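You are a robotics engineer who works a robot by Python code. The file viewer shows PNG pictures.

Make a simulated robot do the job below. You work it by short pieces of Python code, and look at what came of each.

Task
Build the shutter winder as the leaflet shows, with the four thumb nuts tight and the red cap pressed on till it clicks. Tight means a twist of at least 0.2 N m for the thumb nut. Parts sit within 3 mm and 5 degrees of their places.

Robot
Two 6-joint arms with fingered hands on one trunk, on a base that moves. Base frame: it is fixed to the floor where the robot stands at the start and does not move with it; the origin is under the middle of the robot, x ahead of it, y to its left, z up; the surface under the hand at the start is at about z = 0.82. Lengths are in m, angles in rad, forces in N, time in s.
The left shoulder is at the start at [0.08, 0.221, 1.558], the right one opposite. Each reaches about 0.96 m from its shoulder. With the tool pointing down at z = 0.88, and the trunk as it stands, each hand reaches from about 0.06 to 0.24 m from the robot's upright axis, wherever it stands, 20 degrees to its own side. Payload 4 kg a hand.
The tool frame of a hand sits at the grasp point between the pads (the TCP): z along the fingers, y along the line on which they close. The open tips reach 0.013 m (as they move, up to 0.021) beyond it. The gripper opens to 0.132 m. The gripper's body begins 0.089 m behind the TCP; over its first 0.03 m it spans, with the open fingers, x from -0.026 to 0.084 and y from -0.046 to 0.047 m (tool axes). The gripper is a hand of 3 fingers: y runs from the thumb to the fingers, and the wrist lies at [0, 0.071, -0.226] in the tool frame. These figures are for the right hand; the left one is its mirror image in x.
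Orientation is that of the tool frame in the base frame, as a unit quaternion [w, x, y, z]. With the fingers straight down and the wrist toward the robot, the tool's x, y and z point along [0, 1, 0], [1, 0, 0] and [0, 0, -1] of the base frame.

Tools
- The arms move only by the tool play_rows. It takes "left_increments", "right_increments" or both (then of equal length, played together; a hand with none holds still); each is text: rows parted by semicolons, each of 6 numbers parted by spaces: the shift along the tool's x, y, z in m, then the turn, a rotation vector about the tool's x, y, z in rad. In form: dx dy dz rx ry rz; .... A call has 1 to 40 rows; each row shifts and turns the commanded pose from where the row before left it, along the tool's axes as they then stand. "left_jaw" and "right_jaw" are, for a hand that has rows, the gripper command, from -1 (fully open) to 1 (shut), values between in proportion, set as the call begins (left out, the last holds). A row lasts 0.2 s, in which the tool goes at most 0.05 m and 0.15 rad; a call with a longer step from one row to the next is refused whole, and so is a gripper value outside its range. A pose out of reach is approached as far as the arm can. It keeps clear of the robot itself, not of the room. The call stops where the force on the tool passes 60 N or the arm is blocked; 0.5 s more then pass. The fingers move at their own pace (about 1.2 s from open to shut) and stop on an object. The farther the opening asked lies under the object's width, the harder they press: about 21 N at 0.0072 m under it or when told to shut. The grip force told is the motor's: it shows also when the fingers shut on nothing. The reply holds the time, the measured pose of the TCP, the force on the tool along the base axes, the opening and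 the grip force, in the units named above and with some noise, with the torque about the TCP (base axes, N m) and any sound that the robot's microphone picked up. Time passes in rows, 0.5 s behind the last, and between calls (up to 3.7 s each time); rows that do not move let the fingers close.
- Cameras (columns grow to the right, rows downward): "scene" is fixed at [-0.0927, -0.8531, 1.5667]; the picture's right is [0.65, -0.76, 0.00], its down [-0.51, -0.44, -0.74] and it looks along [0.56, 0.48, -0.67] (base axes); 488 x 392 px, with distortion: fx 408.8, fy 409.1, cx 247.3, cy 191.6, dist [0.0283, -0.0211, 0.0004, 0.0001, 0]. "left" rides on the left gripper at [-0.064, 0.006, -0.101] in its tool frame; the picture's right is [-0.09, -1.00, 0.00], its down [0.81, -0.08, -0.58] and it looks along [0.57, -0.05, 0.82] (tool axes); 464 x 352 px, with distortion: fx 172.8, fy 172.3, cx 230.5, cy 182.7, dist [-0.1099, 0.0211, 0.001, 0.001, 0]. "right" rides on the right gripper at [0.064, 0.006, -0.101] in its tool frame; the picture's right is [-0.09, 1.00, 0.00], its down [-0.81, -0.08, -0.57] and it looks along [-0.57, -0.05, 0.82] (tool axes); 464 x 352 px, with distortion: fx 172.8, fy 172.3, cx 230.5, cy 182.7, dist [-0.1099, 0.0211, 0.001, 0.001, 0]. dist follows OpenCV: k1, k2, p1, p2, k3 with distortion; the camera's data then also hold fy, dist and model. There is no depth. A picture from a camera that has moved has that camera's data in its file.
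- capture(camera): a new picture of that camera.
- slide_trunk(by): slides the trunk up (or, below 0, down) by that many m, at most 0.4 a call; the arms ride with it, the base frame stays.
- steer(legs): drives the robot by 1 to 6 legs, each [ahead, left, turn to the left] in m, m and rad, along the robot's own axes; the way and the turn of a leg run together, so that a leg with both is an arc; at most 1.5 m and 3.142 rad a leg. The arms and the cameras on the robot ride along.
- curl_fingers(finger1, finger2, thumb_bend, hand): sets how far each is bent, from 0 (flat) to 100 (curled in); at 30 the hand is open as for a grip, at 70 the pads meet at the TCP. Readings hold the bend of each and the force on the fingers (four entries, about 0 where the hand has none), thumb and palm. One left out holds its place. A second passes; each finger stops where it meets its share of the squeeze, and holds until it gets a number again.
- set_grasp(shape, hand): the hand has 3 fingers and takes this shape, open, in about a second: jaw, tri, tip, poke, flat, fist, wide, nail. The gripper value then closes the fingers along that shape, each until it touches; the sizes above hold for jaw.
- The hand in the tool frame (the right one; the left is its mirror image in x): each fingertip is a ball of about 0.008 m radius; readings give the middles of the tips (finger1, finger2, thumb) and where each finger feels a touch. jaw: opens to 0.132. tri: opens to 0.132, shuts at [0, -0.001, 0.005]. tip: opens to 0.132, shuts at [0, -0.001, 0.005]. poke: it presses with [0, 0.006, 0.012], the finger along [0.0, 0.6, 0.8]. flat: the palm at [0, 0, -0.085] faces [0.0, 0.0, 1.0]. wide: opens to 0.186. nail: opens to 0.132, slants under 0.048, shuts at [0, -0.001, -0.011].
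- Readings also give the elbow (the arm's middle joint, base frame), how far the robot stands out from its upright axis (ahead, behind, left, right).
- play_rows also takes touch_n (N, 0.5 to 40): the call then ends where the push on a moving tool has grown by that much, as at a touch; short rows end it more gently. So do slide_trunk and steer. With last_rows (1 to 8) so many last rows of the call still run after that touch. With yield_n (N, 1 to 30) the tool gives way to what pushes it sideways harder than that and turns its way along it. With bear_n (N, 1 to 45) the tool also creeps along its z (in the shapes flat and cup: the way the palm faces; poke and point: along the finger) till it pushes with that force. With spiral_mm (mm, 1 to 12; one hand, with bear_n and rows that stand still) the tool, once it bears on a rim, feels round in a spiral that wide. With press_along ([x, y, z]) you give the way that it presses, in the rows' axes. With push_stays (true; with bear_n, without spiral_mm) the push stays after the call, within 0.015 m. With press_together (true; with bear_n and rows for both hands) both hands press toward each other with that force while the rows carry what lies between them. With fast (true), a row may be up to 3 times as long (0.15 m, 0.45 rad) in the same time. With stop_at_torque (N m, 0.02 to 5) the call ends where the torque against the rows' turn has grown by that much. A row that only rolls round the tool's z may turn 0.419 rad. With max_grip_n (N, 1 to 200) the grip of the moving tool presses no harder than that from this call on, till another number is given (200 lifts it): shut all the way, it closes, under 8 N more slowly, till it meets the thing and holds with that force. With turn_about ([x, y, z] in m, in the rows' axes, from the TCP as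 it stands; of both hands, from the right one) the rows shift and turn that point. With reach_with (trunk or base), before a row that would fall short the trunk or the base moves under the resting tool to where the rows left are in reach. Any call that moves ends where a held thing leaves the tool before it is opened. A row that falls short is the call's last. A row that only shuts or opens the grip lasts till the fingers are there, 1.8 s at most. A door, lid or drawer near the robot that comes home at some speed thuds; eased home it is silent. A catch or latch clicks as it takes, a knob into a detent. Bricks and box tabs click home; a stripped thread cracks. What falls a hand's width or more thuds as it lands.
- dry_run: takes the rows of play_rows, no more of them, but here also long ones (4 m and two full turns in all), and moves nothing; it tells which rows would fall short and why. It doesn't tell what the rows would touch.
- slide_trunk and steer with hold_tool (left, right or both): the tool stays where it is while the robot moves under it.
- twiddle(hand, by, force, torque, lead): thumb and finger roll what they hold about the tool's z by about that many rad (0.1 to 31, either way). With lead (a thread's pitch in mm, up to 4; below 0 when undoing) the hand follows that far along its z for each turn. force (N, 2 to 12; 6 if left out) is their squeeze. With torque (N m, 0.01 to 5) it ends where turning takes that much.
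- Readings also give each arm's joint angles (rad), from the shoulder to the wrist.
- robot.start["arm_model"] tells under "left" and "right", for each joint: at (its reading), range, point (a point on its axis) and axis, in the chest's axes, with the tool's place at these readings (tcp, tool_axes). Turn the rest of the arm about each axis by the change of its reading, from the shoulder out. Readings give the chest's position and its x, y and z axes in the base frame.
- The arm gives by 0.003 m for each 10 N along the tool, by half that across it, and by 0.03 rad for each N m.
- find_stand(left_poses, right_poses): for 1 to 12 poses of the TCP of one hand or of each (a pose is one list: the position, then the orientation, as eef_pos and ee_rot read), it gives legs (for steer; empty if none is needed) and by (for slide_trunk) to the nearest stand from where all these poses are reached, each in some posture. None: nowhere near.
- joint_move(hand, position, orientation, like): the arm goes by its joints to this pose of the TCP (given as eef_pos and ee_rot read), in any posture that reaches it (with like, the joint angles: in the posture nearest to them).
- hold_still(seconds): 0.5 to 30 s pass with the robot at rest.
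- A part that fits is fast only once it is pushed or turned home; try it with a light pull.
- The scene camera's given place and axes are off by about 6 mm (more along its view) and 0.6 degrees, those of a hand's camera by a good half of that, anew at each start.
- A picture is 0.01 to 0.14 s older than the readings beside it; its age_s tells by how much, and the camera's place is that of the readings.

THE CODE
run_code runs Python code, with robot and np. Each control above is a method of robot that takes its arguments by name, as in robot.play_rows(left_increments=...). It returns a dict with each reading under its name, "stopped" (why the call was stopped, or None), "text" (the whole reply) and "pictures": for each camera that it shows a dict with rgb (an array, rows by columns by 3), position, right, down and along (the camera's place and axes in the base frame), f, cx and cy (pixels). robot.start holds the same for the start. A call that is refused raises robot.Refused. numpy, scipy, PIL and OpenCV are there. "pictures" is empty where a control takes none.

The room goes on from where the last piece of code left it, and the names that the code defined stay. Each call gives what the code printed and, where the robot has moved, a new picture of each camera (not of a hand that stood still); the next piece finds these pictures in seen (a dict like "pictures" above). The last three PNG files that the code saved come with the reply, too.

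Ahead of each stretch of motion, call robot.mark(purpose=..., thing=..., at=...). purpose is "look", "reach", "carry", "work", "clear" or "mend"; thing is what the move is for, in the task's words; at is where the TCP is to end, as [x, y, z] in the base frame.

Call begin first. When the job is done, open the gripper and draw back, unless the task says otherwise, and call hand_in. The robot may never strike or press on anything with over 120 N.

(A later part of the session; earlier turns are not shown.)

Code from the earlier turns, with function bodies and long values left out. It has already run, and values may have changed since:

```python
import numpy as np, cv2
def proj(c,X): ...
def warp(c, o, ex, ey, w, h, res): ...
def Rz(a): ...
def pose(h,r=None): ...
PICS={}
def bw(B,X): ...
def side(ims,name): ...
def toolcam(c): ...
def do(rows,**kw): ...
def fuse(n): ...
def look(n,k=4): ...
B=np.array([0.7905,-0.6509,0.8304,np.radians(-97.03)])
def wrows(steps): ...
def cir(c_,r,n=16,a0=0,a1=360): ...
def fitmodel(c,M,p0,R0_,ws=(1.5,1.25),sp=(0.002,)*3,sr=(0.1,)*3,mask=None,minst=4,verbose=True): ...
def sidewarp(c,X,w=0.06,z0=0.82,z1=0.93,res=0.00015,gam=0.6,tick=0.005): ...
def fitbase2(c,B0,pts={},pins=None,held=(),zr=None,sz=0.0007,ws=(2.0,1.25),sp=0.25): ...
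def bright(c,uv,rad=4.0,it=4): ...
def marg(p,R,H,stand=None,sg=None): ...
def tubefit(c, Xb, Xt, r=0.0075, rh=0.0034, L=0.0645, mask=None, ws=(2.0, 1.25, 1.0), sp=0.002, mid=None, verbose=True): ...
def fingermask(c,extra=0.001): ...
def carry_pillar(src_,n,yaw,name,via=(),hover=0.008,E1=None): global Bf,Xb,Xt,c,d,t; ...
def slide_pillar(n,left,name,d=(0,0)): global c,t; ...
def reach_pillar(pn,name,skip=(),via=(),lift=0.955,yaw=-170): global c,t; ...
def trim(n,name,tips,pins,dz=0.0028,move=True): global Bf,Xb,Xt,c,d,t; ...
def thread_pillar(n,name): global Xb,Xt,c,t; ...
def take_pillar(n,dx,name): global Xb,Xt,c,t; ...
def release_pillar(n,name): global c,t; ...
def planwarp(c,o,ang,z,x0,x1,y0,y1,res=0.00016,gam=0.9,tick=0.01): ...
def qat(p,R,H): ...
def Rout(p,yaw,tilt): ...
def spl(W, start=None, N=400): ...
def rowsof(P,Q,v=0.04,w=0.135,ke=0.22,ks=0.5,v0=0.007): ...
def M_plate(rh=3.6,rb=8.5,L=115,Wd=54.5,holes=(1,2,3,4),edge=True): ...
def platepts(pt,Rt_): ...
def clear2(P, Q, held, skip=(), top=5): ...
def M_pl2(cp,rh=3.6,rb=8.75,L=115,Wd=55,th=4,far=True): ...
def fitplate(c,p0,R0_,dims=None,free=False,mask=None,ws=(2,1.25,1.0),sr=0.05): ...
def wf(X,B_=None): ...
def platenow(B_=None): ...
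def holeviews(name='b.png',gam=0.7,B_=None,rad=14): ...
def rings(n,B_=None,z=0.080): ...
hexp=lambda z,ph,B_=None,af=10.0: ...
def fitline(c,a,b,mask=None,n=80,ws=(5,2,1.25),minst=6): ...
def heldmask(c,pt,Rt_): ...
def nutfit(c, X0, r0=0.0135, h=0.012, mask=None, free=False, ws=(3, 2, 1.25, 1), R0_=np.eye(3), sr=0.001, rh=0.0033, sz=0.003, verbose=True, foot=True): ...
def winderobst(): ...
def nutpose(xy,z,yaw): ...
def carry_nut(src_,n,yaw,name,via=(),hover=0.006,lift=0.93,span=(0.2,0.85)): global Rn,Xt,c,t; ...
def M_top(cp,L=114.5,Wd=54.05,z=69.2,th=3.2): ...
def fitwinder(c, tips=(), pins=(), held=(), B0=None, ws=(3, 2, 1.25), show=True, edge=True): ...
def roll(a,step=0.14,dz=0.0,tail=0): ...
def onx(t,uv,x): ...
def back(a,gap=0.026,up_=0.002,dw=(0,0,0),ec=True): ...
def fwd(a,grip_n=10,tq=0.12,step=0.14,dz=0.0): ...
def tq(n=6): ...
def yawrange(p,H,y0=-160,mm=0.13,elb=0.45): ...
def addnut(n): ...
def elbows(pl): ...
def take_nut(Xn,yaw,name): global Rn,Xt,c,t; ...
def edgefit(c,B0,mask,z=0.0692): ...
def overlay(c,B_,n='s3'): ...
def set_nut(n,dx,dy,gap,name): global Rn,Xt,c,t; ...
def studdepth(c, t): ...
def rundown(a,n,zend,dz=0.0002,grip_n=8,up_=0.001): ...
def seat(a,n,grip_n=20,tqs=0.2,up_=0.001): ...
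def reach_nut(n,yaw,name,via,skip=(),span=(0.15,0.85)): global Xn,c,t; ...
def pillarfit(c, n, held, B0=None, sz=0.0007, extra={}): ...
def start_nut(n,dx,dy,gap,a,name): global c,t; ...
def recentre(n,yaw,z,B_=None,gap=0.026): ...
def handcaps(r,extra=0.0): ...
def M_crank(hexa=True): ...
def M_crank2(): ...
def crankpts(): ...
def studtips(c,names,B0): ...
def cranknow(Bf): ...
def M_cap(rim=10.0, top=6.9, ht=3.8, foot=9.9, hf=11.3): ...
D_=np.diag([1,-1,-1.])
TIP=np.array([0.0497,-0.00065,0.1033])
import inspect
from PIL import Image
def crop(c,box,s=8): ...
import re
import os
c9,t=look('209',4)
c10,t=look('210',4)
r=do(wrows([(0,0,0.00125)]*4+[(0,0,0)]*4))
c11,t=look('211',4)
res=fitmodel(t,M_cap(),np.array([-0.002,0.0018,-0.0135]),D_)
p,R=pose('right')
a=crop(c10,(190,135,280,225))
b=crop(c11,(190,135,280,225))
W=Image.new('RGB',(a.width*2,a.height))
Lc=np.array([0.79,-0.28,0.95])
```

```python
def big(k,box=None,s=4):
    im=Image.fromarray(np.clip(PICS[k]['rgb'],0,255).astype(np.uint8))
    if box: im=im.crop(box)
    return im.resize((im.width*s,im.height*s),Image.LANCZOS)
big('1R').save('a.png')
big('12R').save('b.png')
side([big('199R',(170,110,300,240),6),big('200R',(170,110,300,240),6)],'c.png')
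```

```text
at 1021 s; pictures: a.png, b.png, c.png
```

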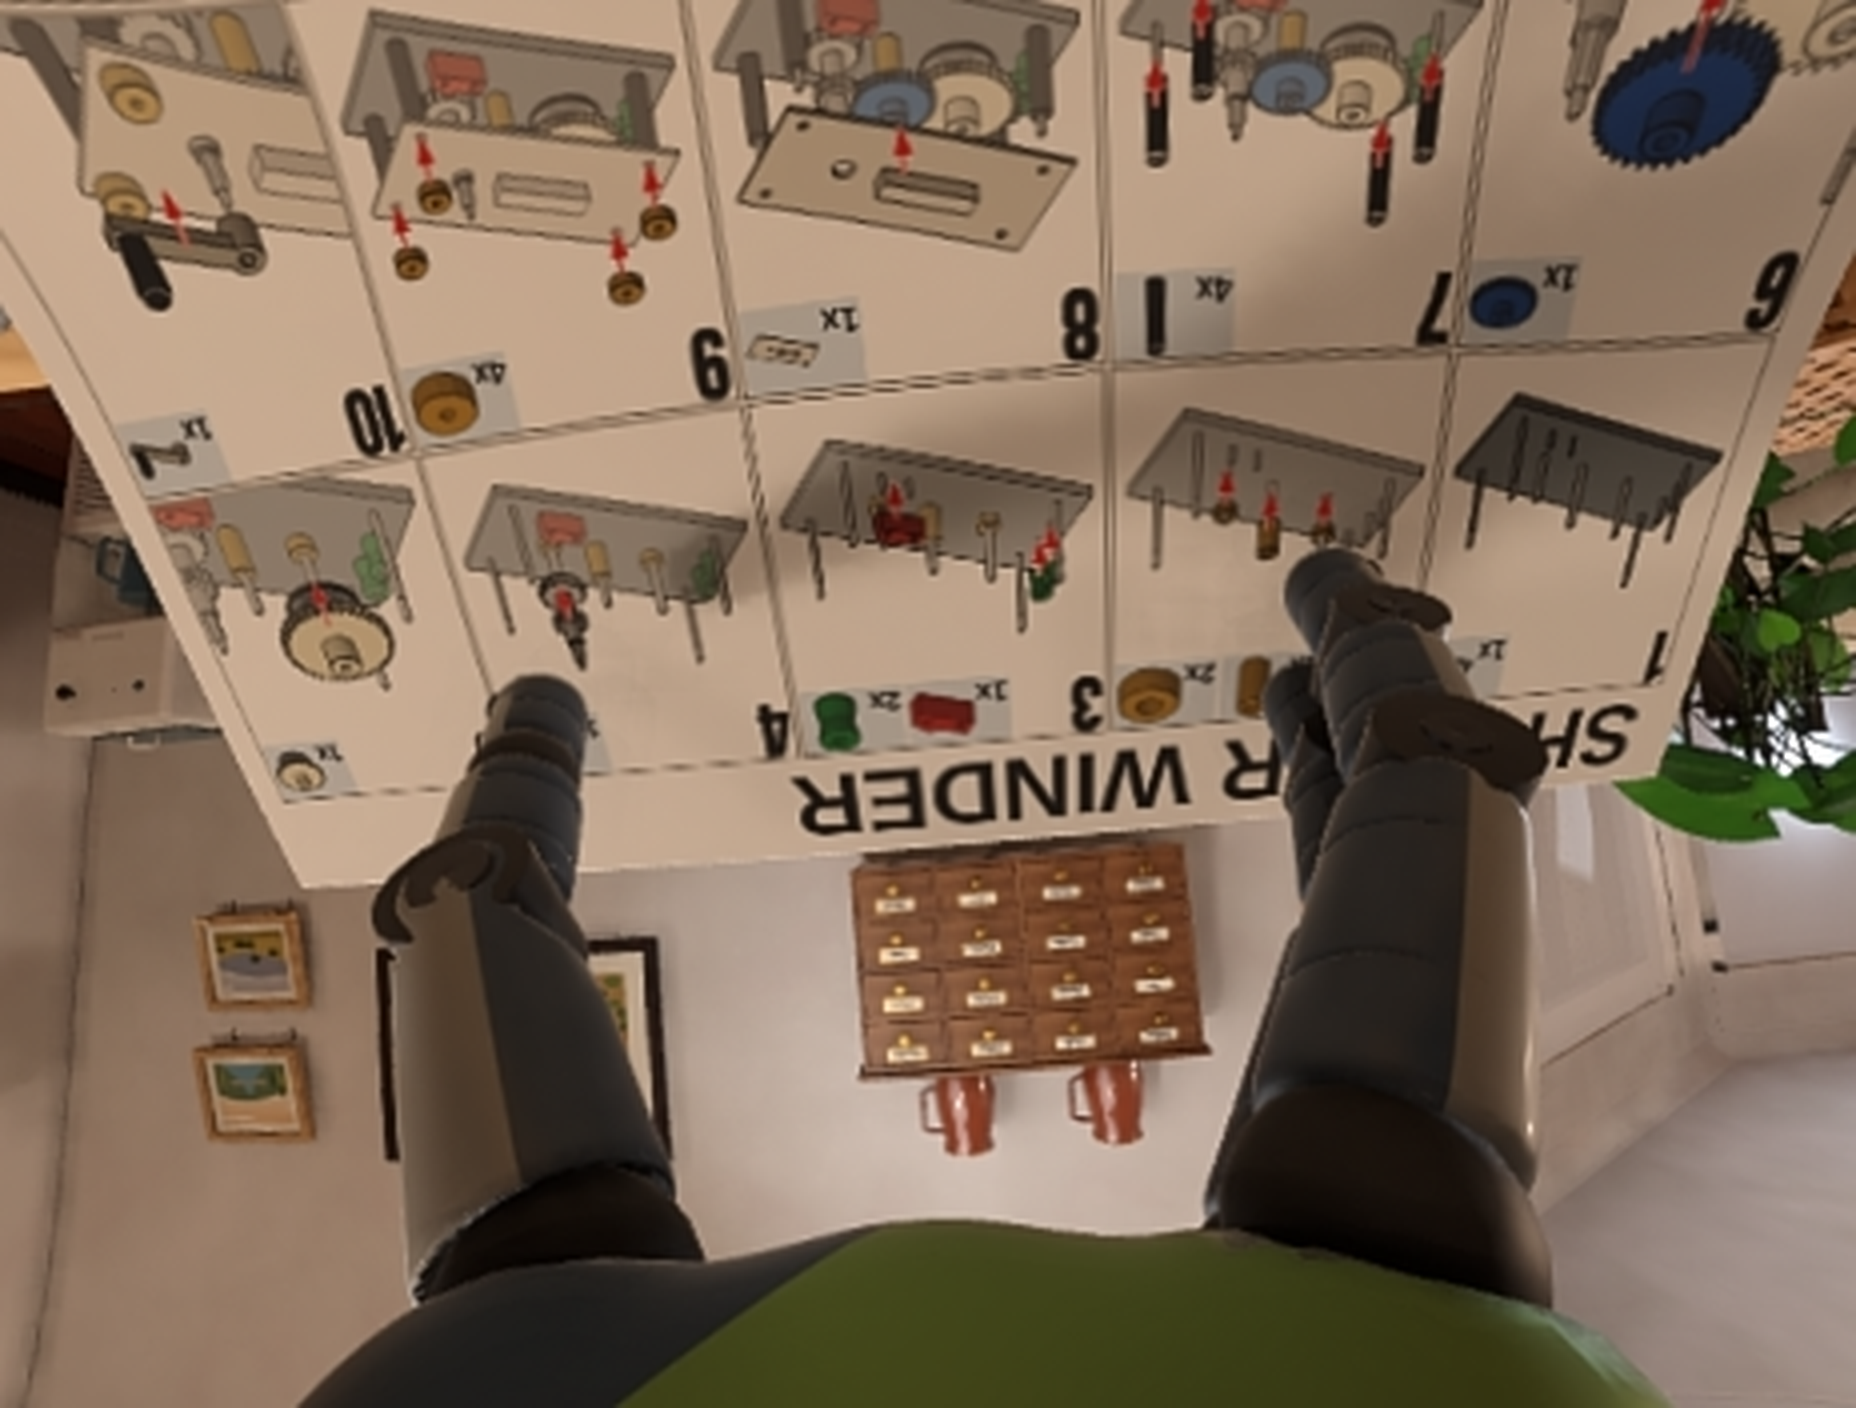

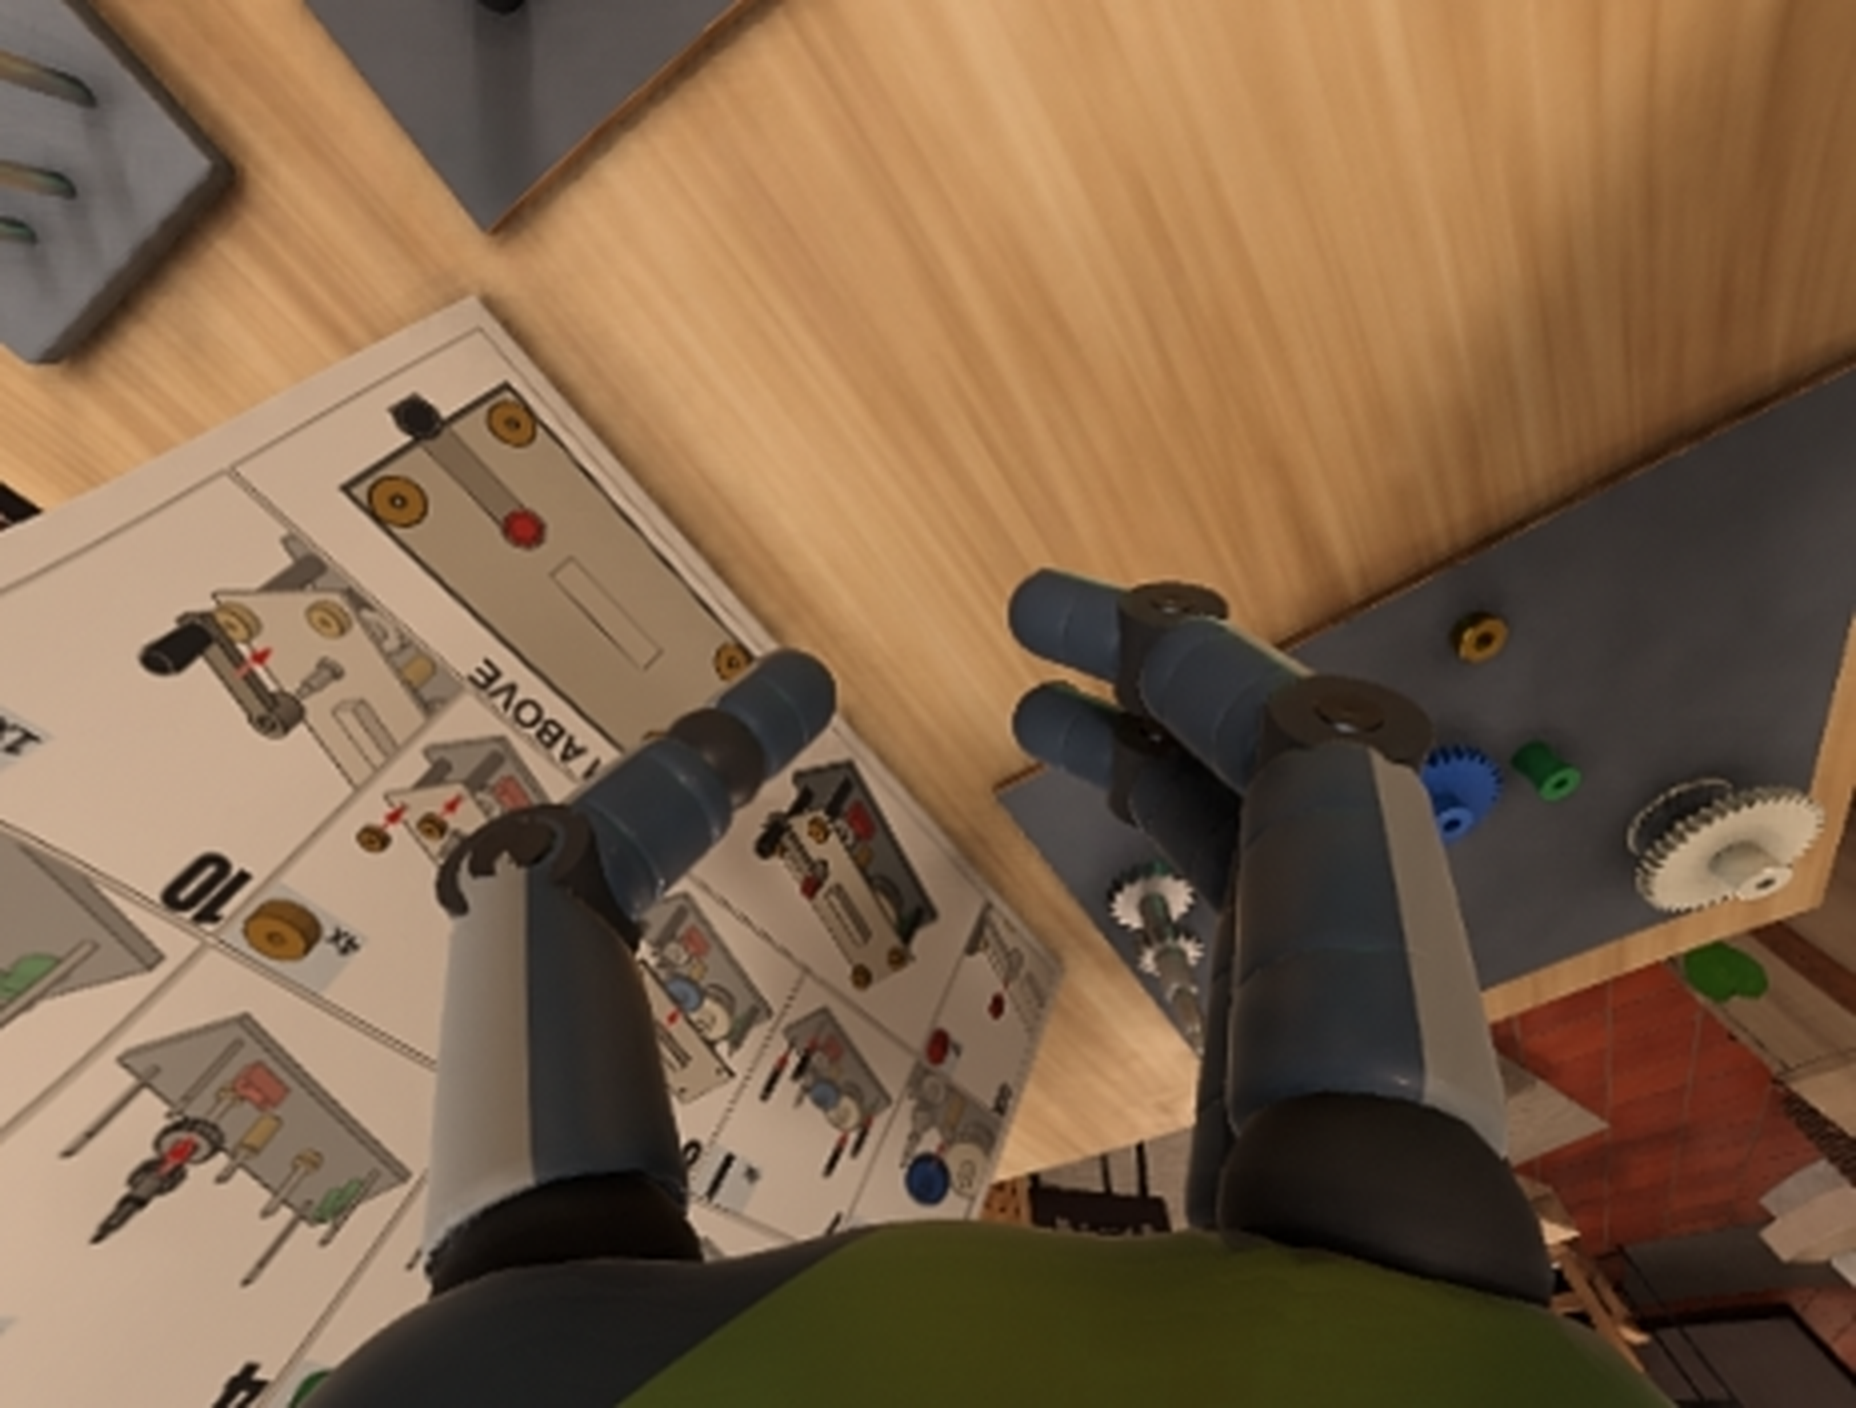

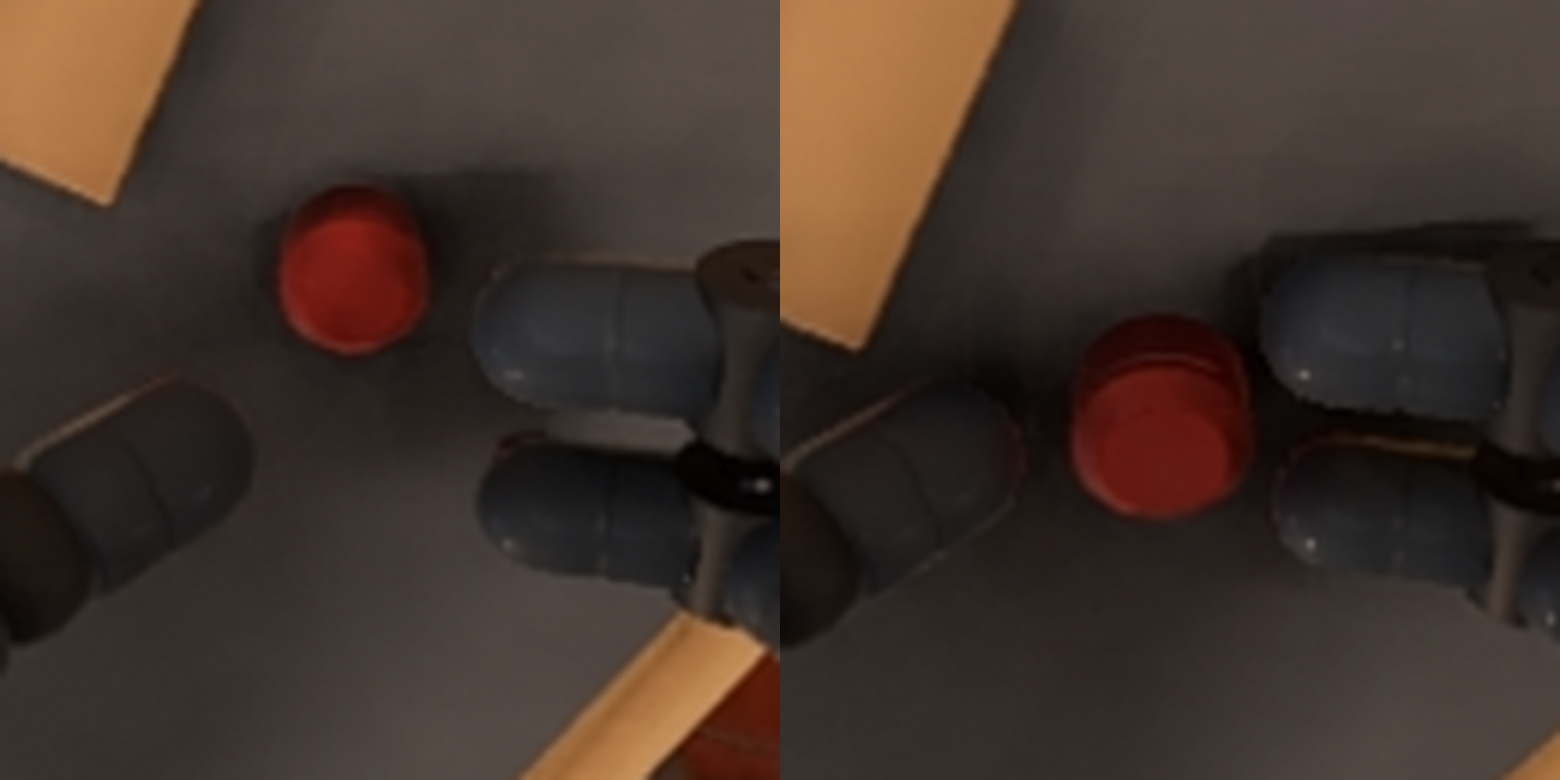

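```python
tip=np.array(bw(B,TIP)); good=[]
for k in list(PICS.keys()):
    if k.endswith('R') and PICS[k]['state'].get('t',0)>330:
        cc=fuse(k); d=tip-np.array(cc['position'])
        if d@np.array(cc['along'])<0.03: continue
        u=proj(cc,tip); u2=proj(cc,tip-[0,0,0.03])
        if 5<u[0]<459 and 5<u[1]<347 and np.linalg.norm(d)<0.22:
            el=np.degrees(np.arctan2(-d[2],np.linalg.norm(d[:2]))); good.append(k); print(k,round(cc['state']['t']),round(np.linalg.norm(d),3),round(el),round(np.linalg.norm(u-u2)),end=' | ')
```

```text
118R 330 0.175 48 18 | 119R 331 0.171 48 18 | 120R 333 0.163 46 20 | 121R 338 0.121 22 43 | 142R 390 0.12 81 6 | 143R 392 0.087 77 12 | 144R 394 0.078 75 14 | 145R 396 0.07 73 17 | 146R 398 0.072 74 16 | 149R 411 0.127 41 29 | 150R 413 0.12 37 33 | 151R 414 0.119 36 34 | 152R 465 0.119 36 34 | 153R 530 0.106 43 34 | 154R 532 0.137 31 32 | 155R 539 0.138 30 32 | 156R 553 0.138 31 32 | 157R 561 0.131 32 33 | 158R 564 0.137 31 32 | 159R 566 0.14 30 32 | 162R 585 0.152 35 27 | 163R 588 0.142 30 31 | 164R 591 0.134 32 33 | 165R 630 0.133 31 33 | 166R 674 0.133 32 33 | 167R 692 0.143 29 32 | 168R 697 0.141 29 32 | 171R 716 0.197 26 32 | 172R 717 0.197 25 34 | 173aR 719 0.193 23 37 | 195R 987 0.148 51 19 | 196R 988 0.143 52 19 | 197R 991 0.121 41 28 | 198R 993 0.12 40 29 | 202R 1006 0.128 60 17 | 203R 1006 0.125 59 18 | 204R 1009 0.115 56 21 | 205R 1011 0.114 55 21 | 206R 1014 0.11 54 22 | 207R 1015 0.108 54 23 | 208R 1016 0.108 54 23 | 209R 1017 0.111 54 22 | 210R 1019 0.112 55 21 | 211R 1020 0.115 56 21 |
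at 1021 s; pictures: none, as the robot has not moved
```

```python
ims=[sidewarp(fuse(k),tip,w=0.04,z0=0.88,z1=0.945,res=0.00008) for k in ['121R','159R','163R']]
side(ims,'a.png')
ims=[sidewarp(fuse(k),tip,w=0.04,z0=0.88,z1=0.945,res=0.00008) for k in ['167R','171R','173aR']]
side(ims,'b.png')
```

```text
at 1021 s; pictures: a.png, b.png
```

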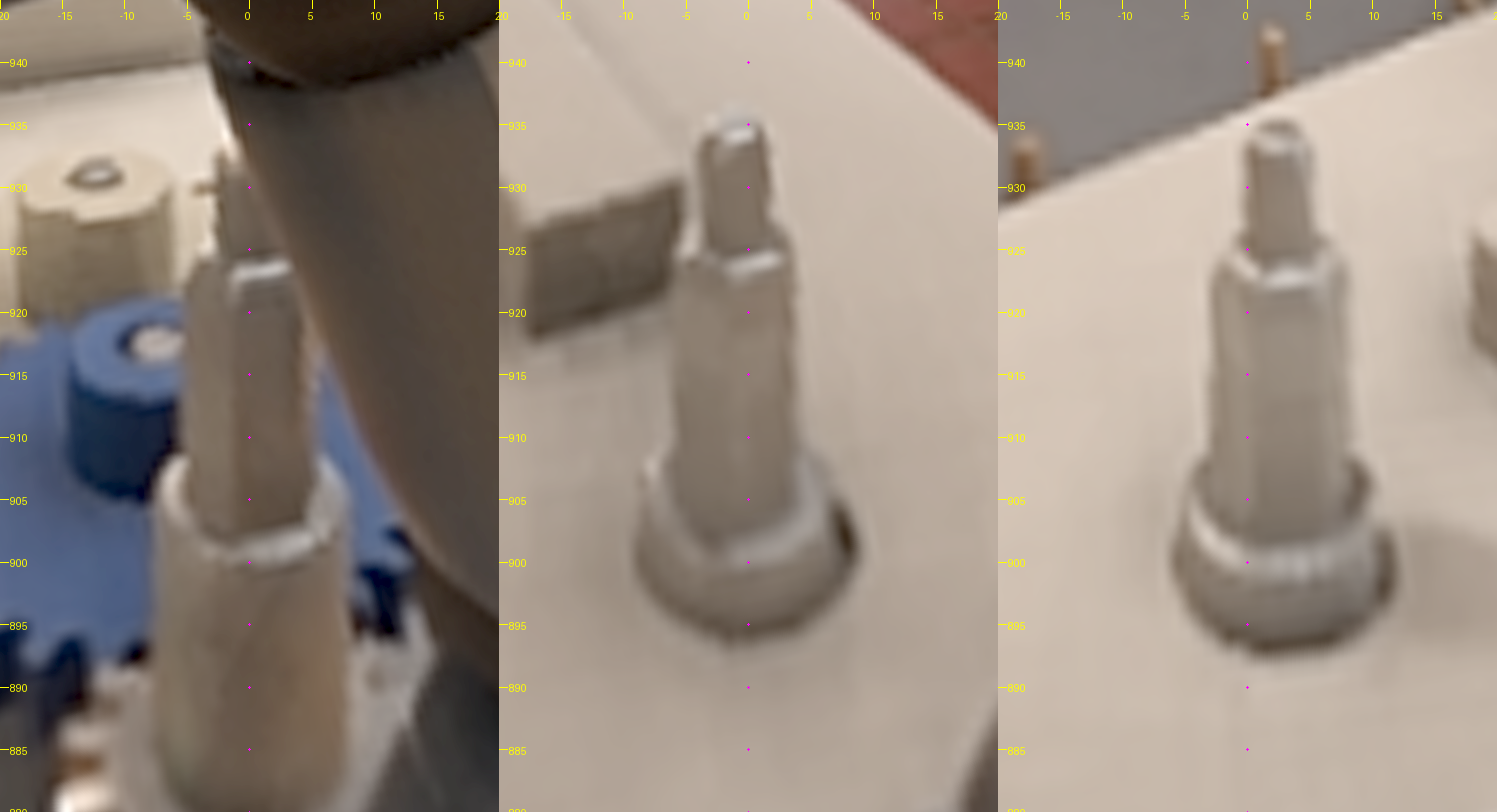

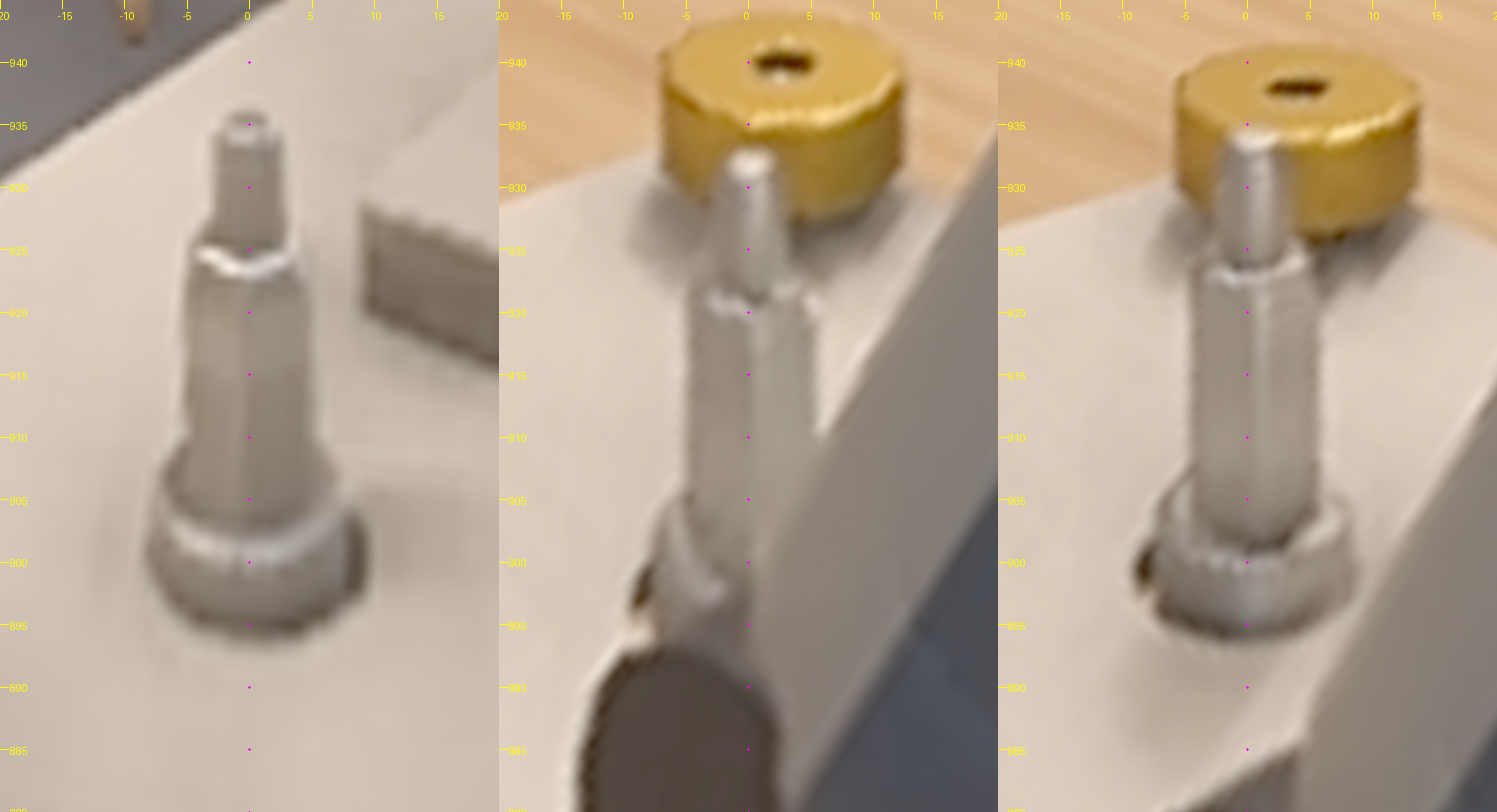

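```python
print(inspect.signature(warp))
from PIL import ImageDraw
def topw(k,z=0.0941,res=0.00005,hw=0.02,circ=(12,10,2.5),Bn=None):
    cc=fuse(k)
    if Bn is None:
        P=studtips(cc,['s1','s2','s3','s4'],B); Bn=fitbase2(cc,B,pts=P,sz=0.002); Bn=Bn[0] if isinstance(Bn,tuple) else Bn
    Rb=Rz(Bn[3]); o=Bn[:3]+Rb@np.array([TIP[0],TIP[1],z])
    ex=Rb@np.array([0,-1.,0]); ey=Rb@np.array([-1.,0,0])   # picture: right = -Y, down = -X
    im=warp(cc,o-ex*hw-ey*hw,ex,ey,2*hw,2*hw,res)
    I=Image.fromarray(((np.clip(im,0,255)/255.)**0.6*255).astype(np.uint8)); D=ImageDraw.Draw(I); n=hw/res
    for r_ in circ:
        for a in np.radians(np.arange(0,360,10)):
            x,y=n+r_*0.001/res*np.cos(a),n+r_*0.001/res*np.sin(a); D.ellipse([x-1.5,y-1.5,x+1.5,y+1.5],fill=(0,255,255))
    D.text((5,5),k,fill=(255,255,0))
    return I
side([topw('204R'),topw('208R')],'a.png')
side([topw('210R'),topw('202R')],'b.png')
```

```text
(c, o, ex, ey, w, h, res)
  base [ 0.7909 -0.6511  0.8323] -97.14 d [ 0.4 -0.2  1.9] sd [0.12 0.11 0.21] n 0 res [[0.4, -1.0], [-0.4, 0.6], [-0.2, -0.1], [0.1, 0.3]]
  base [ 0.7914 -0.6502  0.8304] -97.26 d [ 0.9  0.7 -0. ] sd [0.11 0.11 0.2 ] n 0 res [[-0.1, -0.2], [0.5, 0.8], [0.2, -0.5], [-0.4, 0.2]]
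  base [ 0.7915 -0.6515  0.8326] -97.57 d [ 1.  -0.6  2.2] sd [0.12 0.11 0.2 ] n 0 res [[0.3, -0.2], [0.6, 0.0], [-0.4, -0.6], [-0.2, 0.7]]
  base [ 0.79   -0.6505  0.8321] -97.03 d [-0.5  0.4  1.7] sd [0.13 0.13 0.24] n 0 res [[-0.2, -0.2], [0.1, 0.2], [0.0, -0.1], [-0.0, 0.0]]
at 1021 s; pictures: a.png, b.png
```

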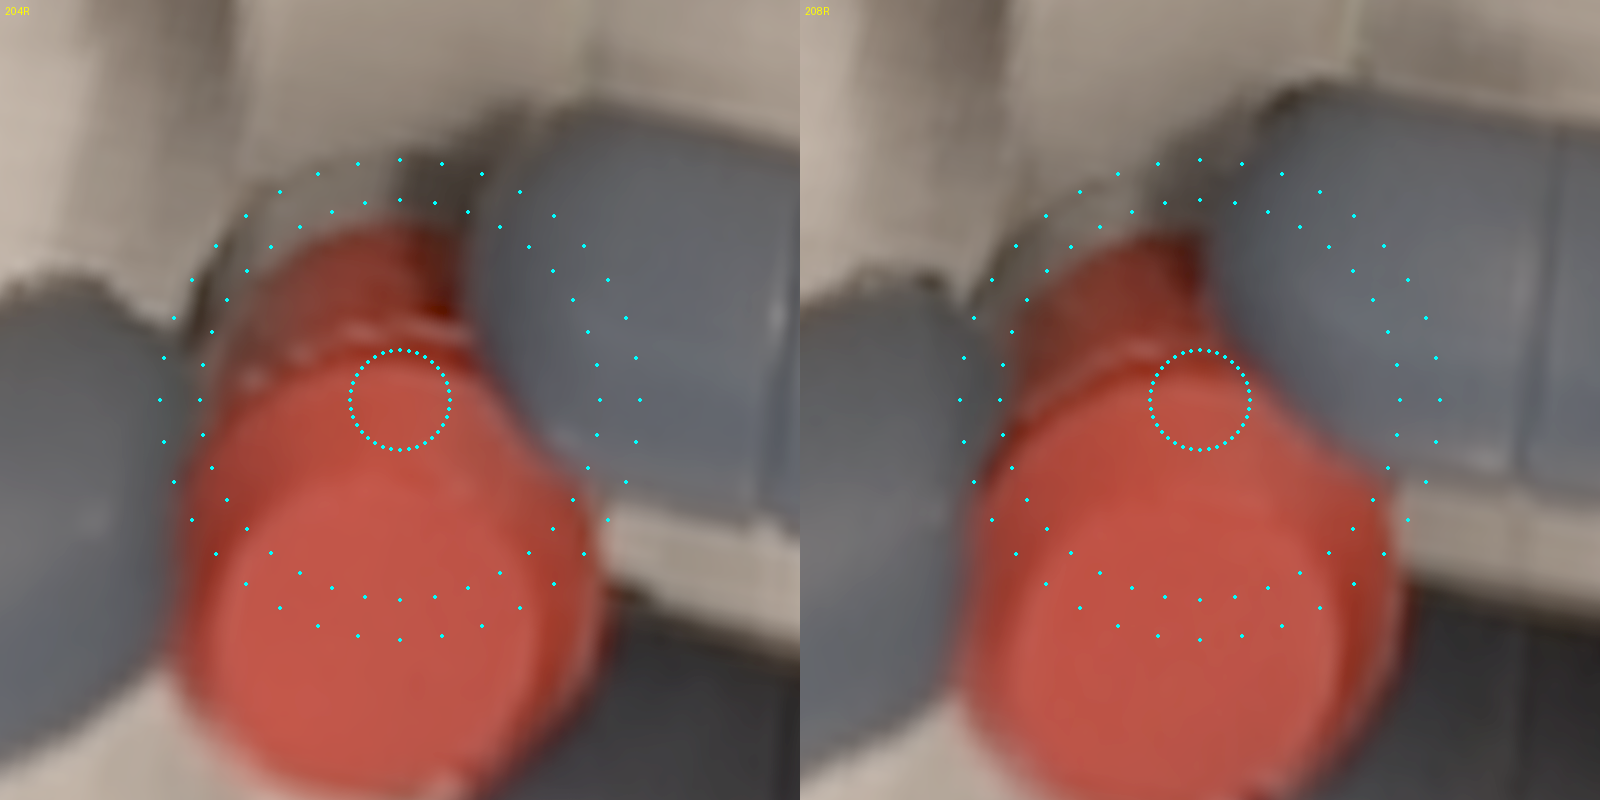

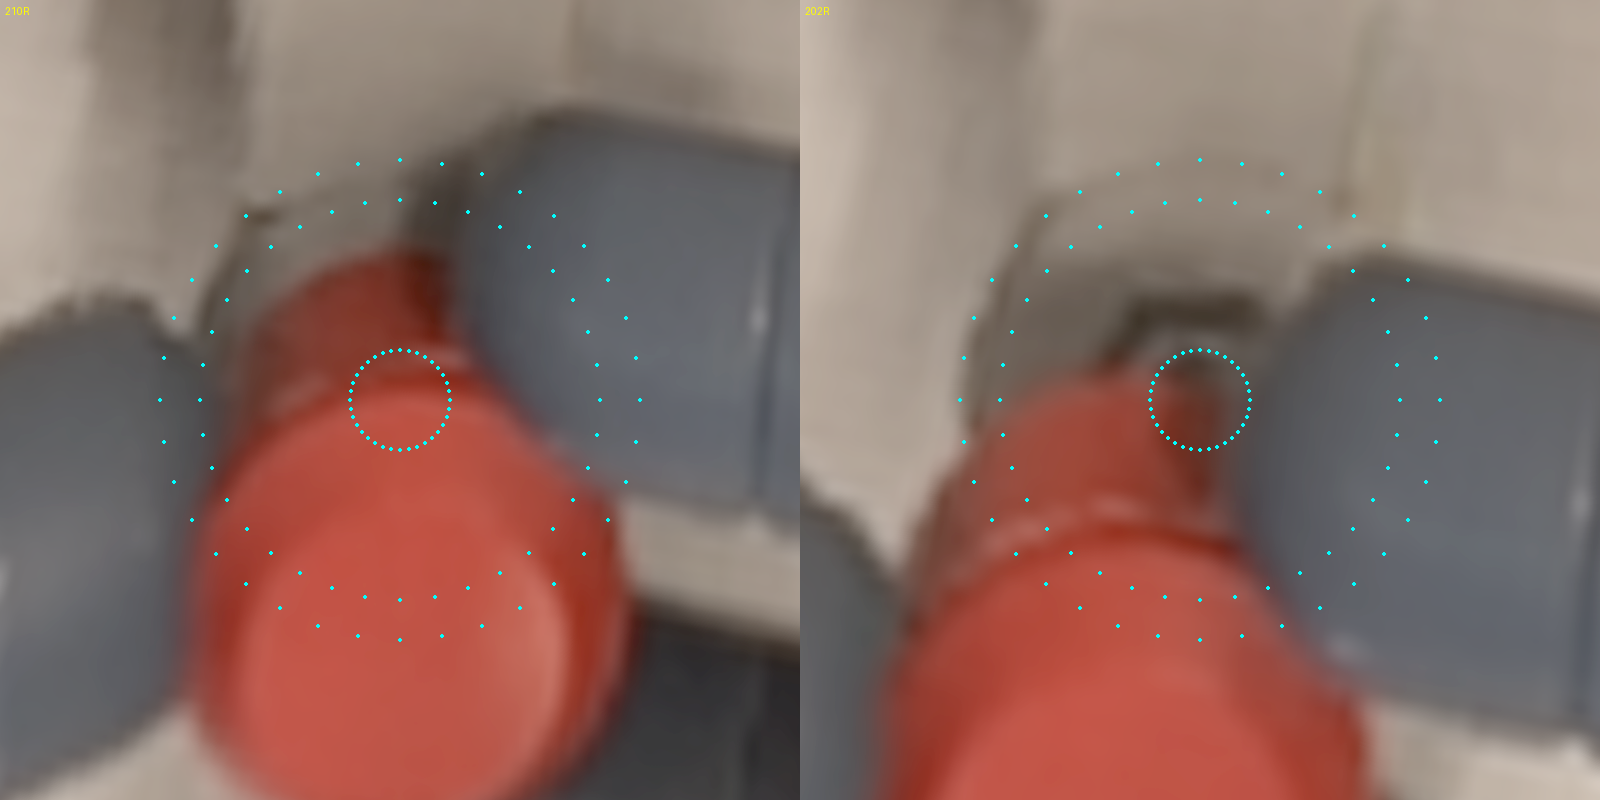

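```python
p,R=pose('right')
robot.mark(purpose='mend',thing='red cap',at=[float(p[0]),float(p[1]),float(p[2]+0.012)])
r=do(wrows([(0,0,0.003)]*4+[(0,0,0)]*1))
print(r['right_fingertips'],r['right_touch'])
c12,t=look('212',6)
res=fitmodel(t,M_cap(),np.array([-0.0015,0.002,-0.0145]),D_,sr=(0.1,0.1,0.001))
p,R=pose('right'); capw=p+R@res[0]
P=studtips(c12,['s1','s2','s3','s4'],B); Bn=fitbase2(c12,B,pts=P,sz=0.002); Bn=Bn[0] if isinstance(Bn,tuple) else Bn
print('cap',wf(capw,Bn),'axis',(Rz(-Bn[3])@R@res[1][:,2]).round(3))
side([topw('212R',Bn=Bn),crop(c12,(182,135,282,235))],'a.png')
```

```text
t 1021.8 stopped: None
  right [ 0.7838 -0.6996  0.9385] yaw 167.7 z [ 0.0041 -0.0019 -1.    ] F [0.6, -0.1, 0.2] T [0.0, 0.04, -0.02] gap 0.0113 grip 12.2 ff [6.7, 6.4, 0.0, 0.0, 9.8, 0.1]
  > right joints allow a turn about the tool's z of: [0.175, -2.094]
[[0.0113, 0.0106, -0.0112], [-0.0117, 0.0124, -0.0126], [0.0, -0.0137, -0.0144]] [[0.0078, 0.0073, -0.0119], [-0.0073, 0.0078, -0.0129], [-0.0001, -0.0079, -0.0146]]
  fit p [ -1.2   2.2 -14.5] sd [0.26 0.05 0.36] [0.55 0.51 0.06] n 64 med 0.61
  base [ 0.7912 -0.6511  0.8318] -97.28 d [ 0.7 -0.2  1.4] sd [0.13 0.12 0.24] n 0 res [[-0.1, -0.7], [0.3, 1.3], [0.3, -0.4], [-0.4, 0.2]]
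cap [ 47.93  -2.6  120.62] axis [ 0.063 -0.112  0.992]
at 1022 s; pictures: scene, right, a.png
```

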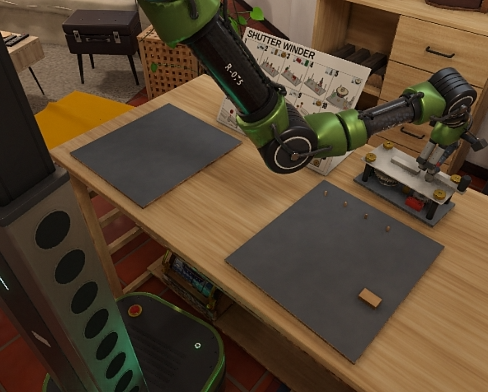

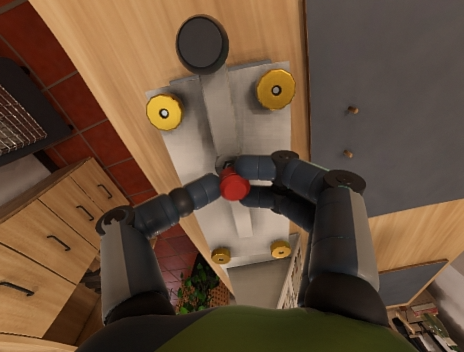

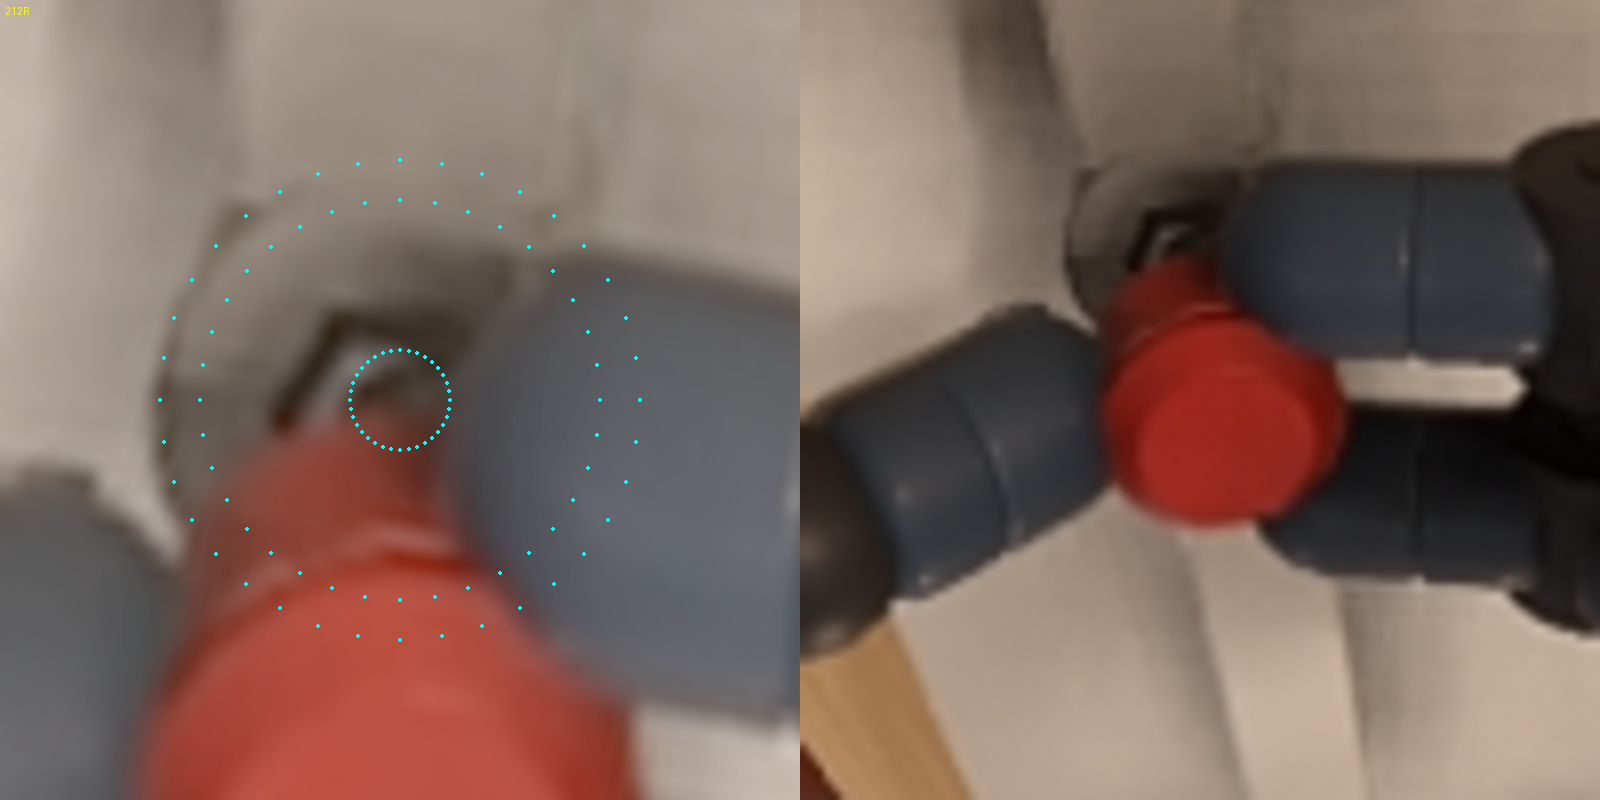

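```python
def redness(c):
    I=c['rgb'].astype(float); return (I[...,0]-I[...,1])/(I[...,0]+I[...,1]+20)
def M_cap2(rim=10.0,top=6.9,ht=3.8,foot=9.9,hf=11.3,fa=(-55,5),rr=((-75,25),(150,215),(85,110),(240,262))):
    M=cir((0,0,ht),top,24,-180,165)+cir((0,0,-hf),foot,12,*fa)
    for a0,a1 in rr: M+=cir((0,0,0),rim,max(3,int((a1-a0)/7)),a0,a1)
    return M
def showfit(c,uv,box=(200,150,270,220),s=11):
    I=Image.fromarray(((np.clip(c['rgb'],0,255)/255.)**0.7*255).astype(np.uint8)).crop(box).resize(((box[2]-box[0])*s,(box[3]-box[1])*s),Image.BICUBIC); D=ImageDraw.Draw(I)
    for u,v in uv:
        x,y=(u+0.5-box[0])*s,(v+0.5-box[1])*s; D.ellipse([x-1.5,y-1.5,x+1.5,y+1.5],fill=(0,255,255))
    return I
t=toolcam(c12)
M=M_cap2(); X=np.array([m[0] for m in M])
ims=[showfit(t,proj(t,X@D_.T+np.array([-0.0012,0.0022,-0.0145]))), showfit(t,proj(t,X@res[1].T+res[0]))]
side(ims,'a.png')
c2=fuse('200R'); t2=toolcam(c2); r2=fitmodel(t2,M_cap(),np.array([-0.0019,0.0009,-0.009]),D_,ws=(3,2,1.25),sr=(0.1,0.1,0.001)); print(r2[1][:,2], pose('right',c2['state']))
t4=toolcam(fuse('204R'))
side([showfit(t2,r2[2],box=(195,145,265,215)),showfit(t4,proj(t4,X@D_.T+np.array([-0.002,0.0011,-0.0117])))],'b.png')
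```

```text
fit p [  0.4   1.8 -12.2] sd [0.21 0.05 0.32] [0.56 0.46 0.06] n 72 med 0.58
[ 0.0293  0.0088 -0.9995] (array([ 0.3916, -0.7198,  0.8266]), array([[ 0.501 , -0.8654, -0.0012],
       [-0.8654, -0.501 ,  0.0027],
       [-0.003 , -0.0003, -1.    ]]))
at 1022 s; pictures: a.png, b.png
```

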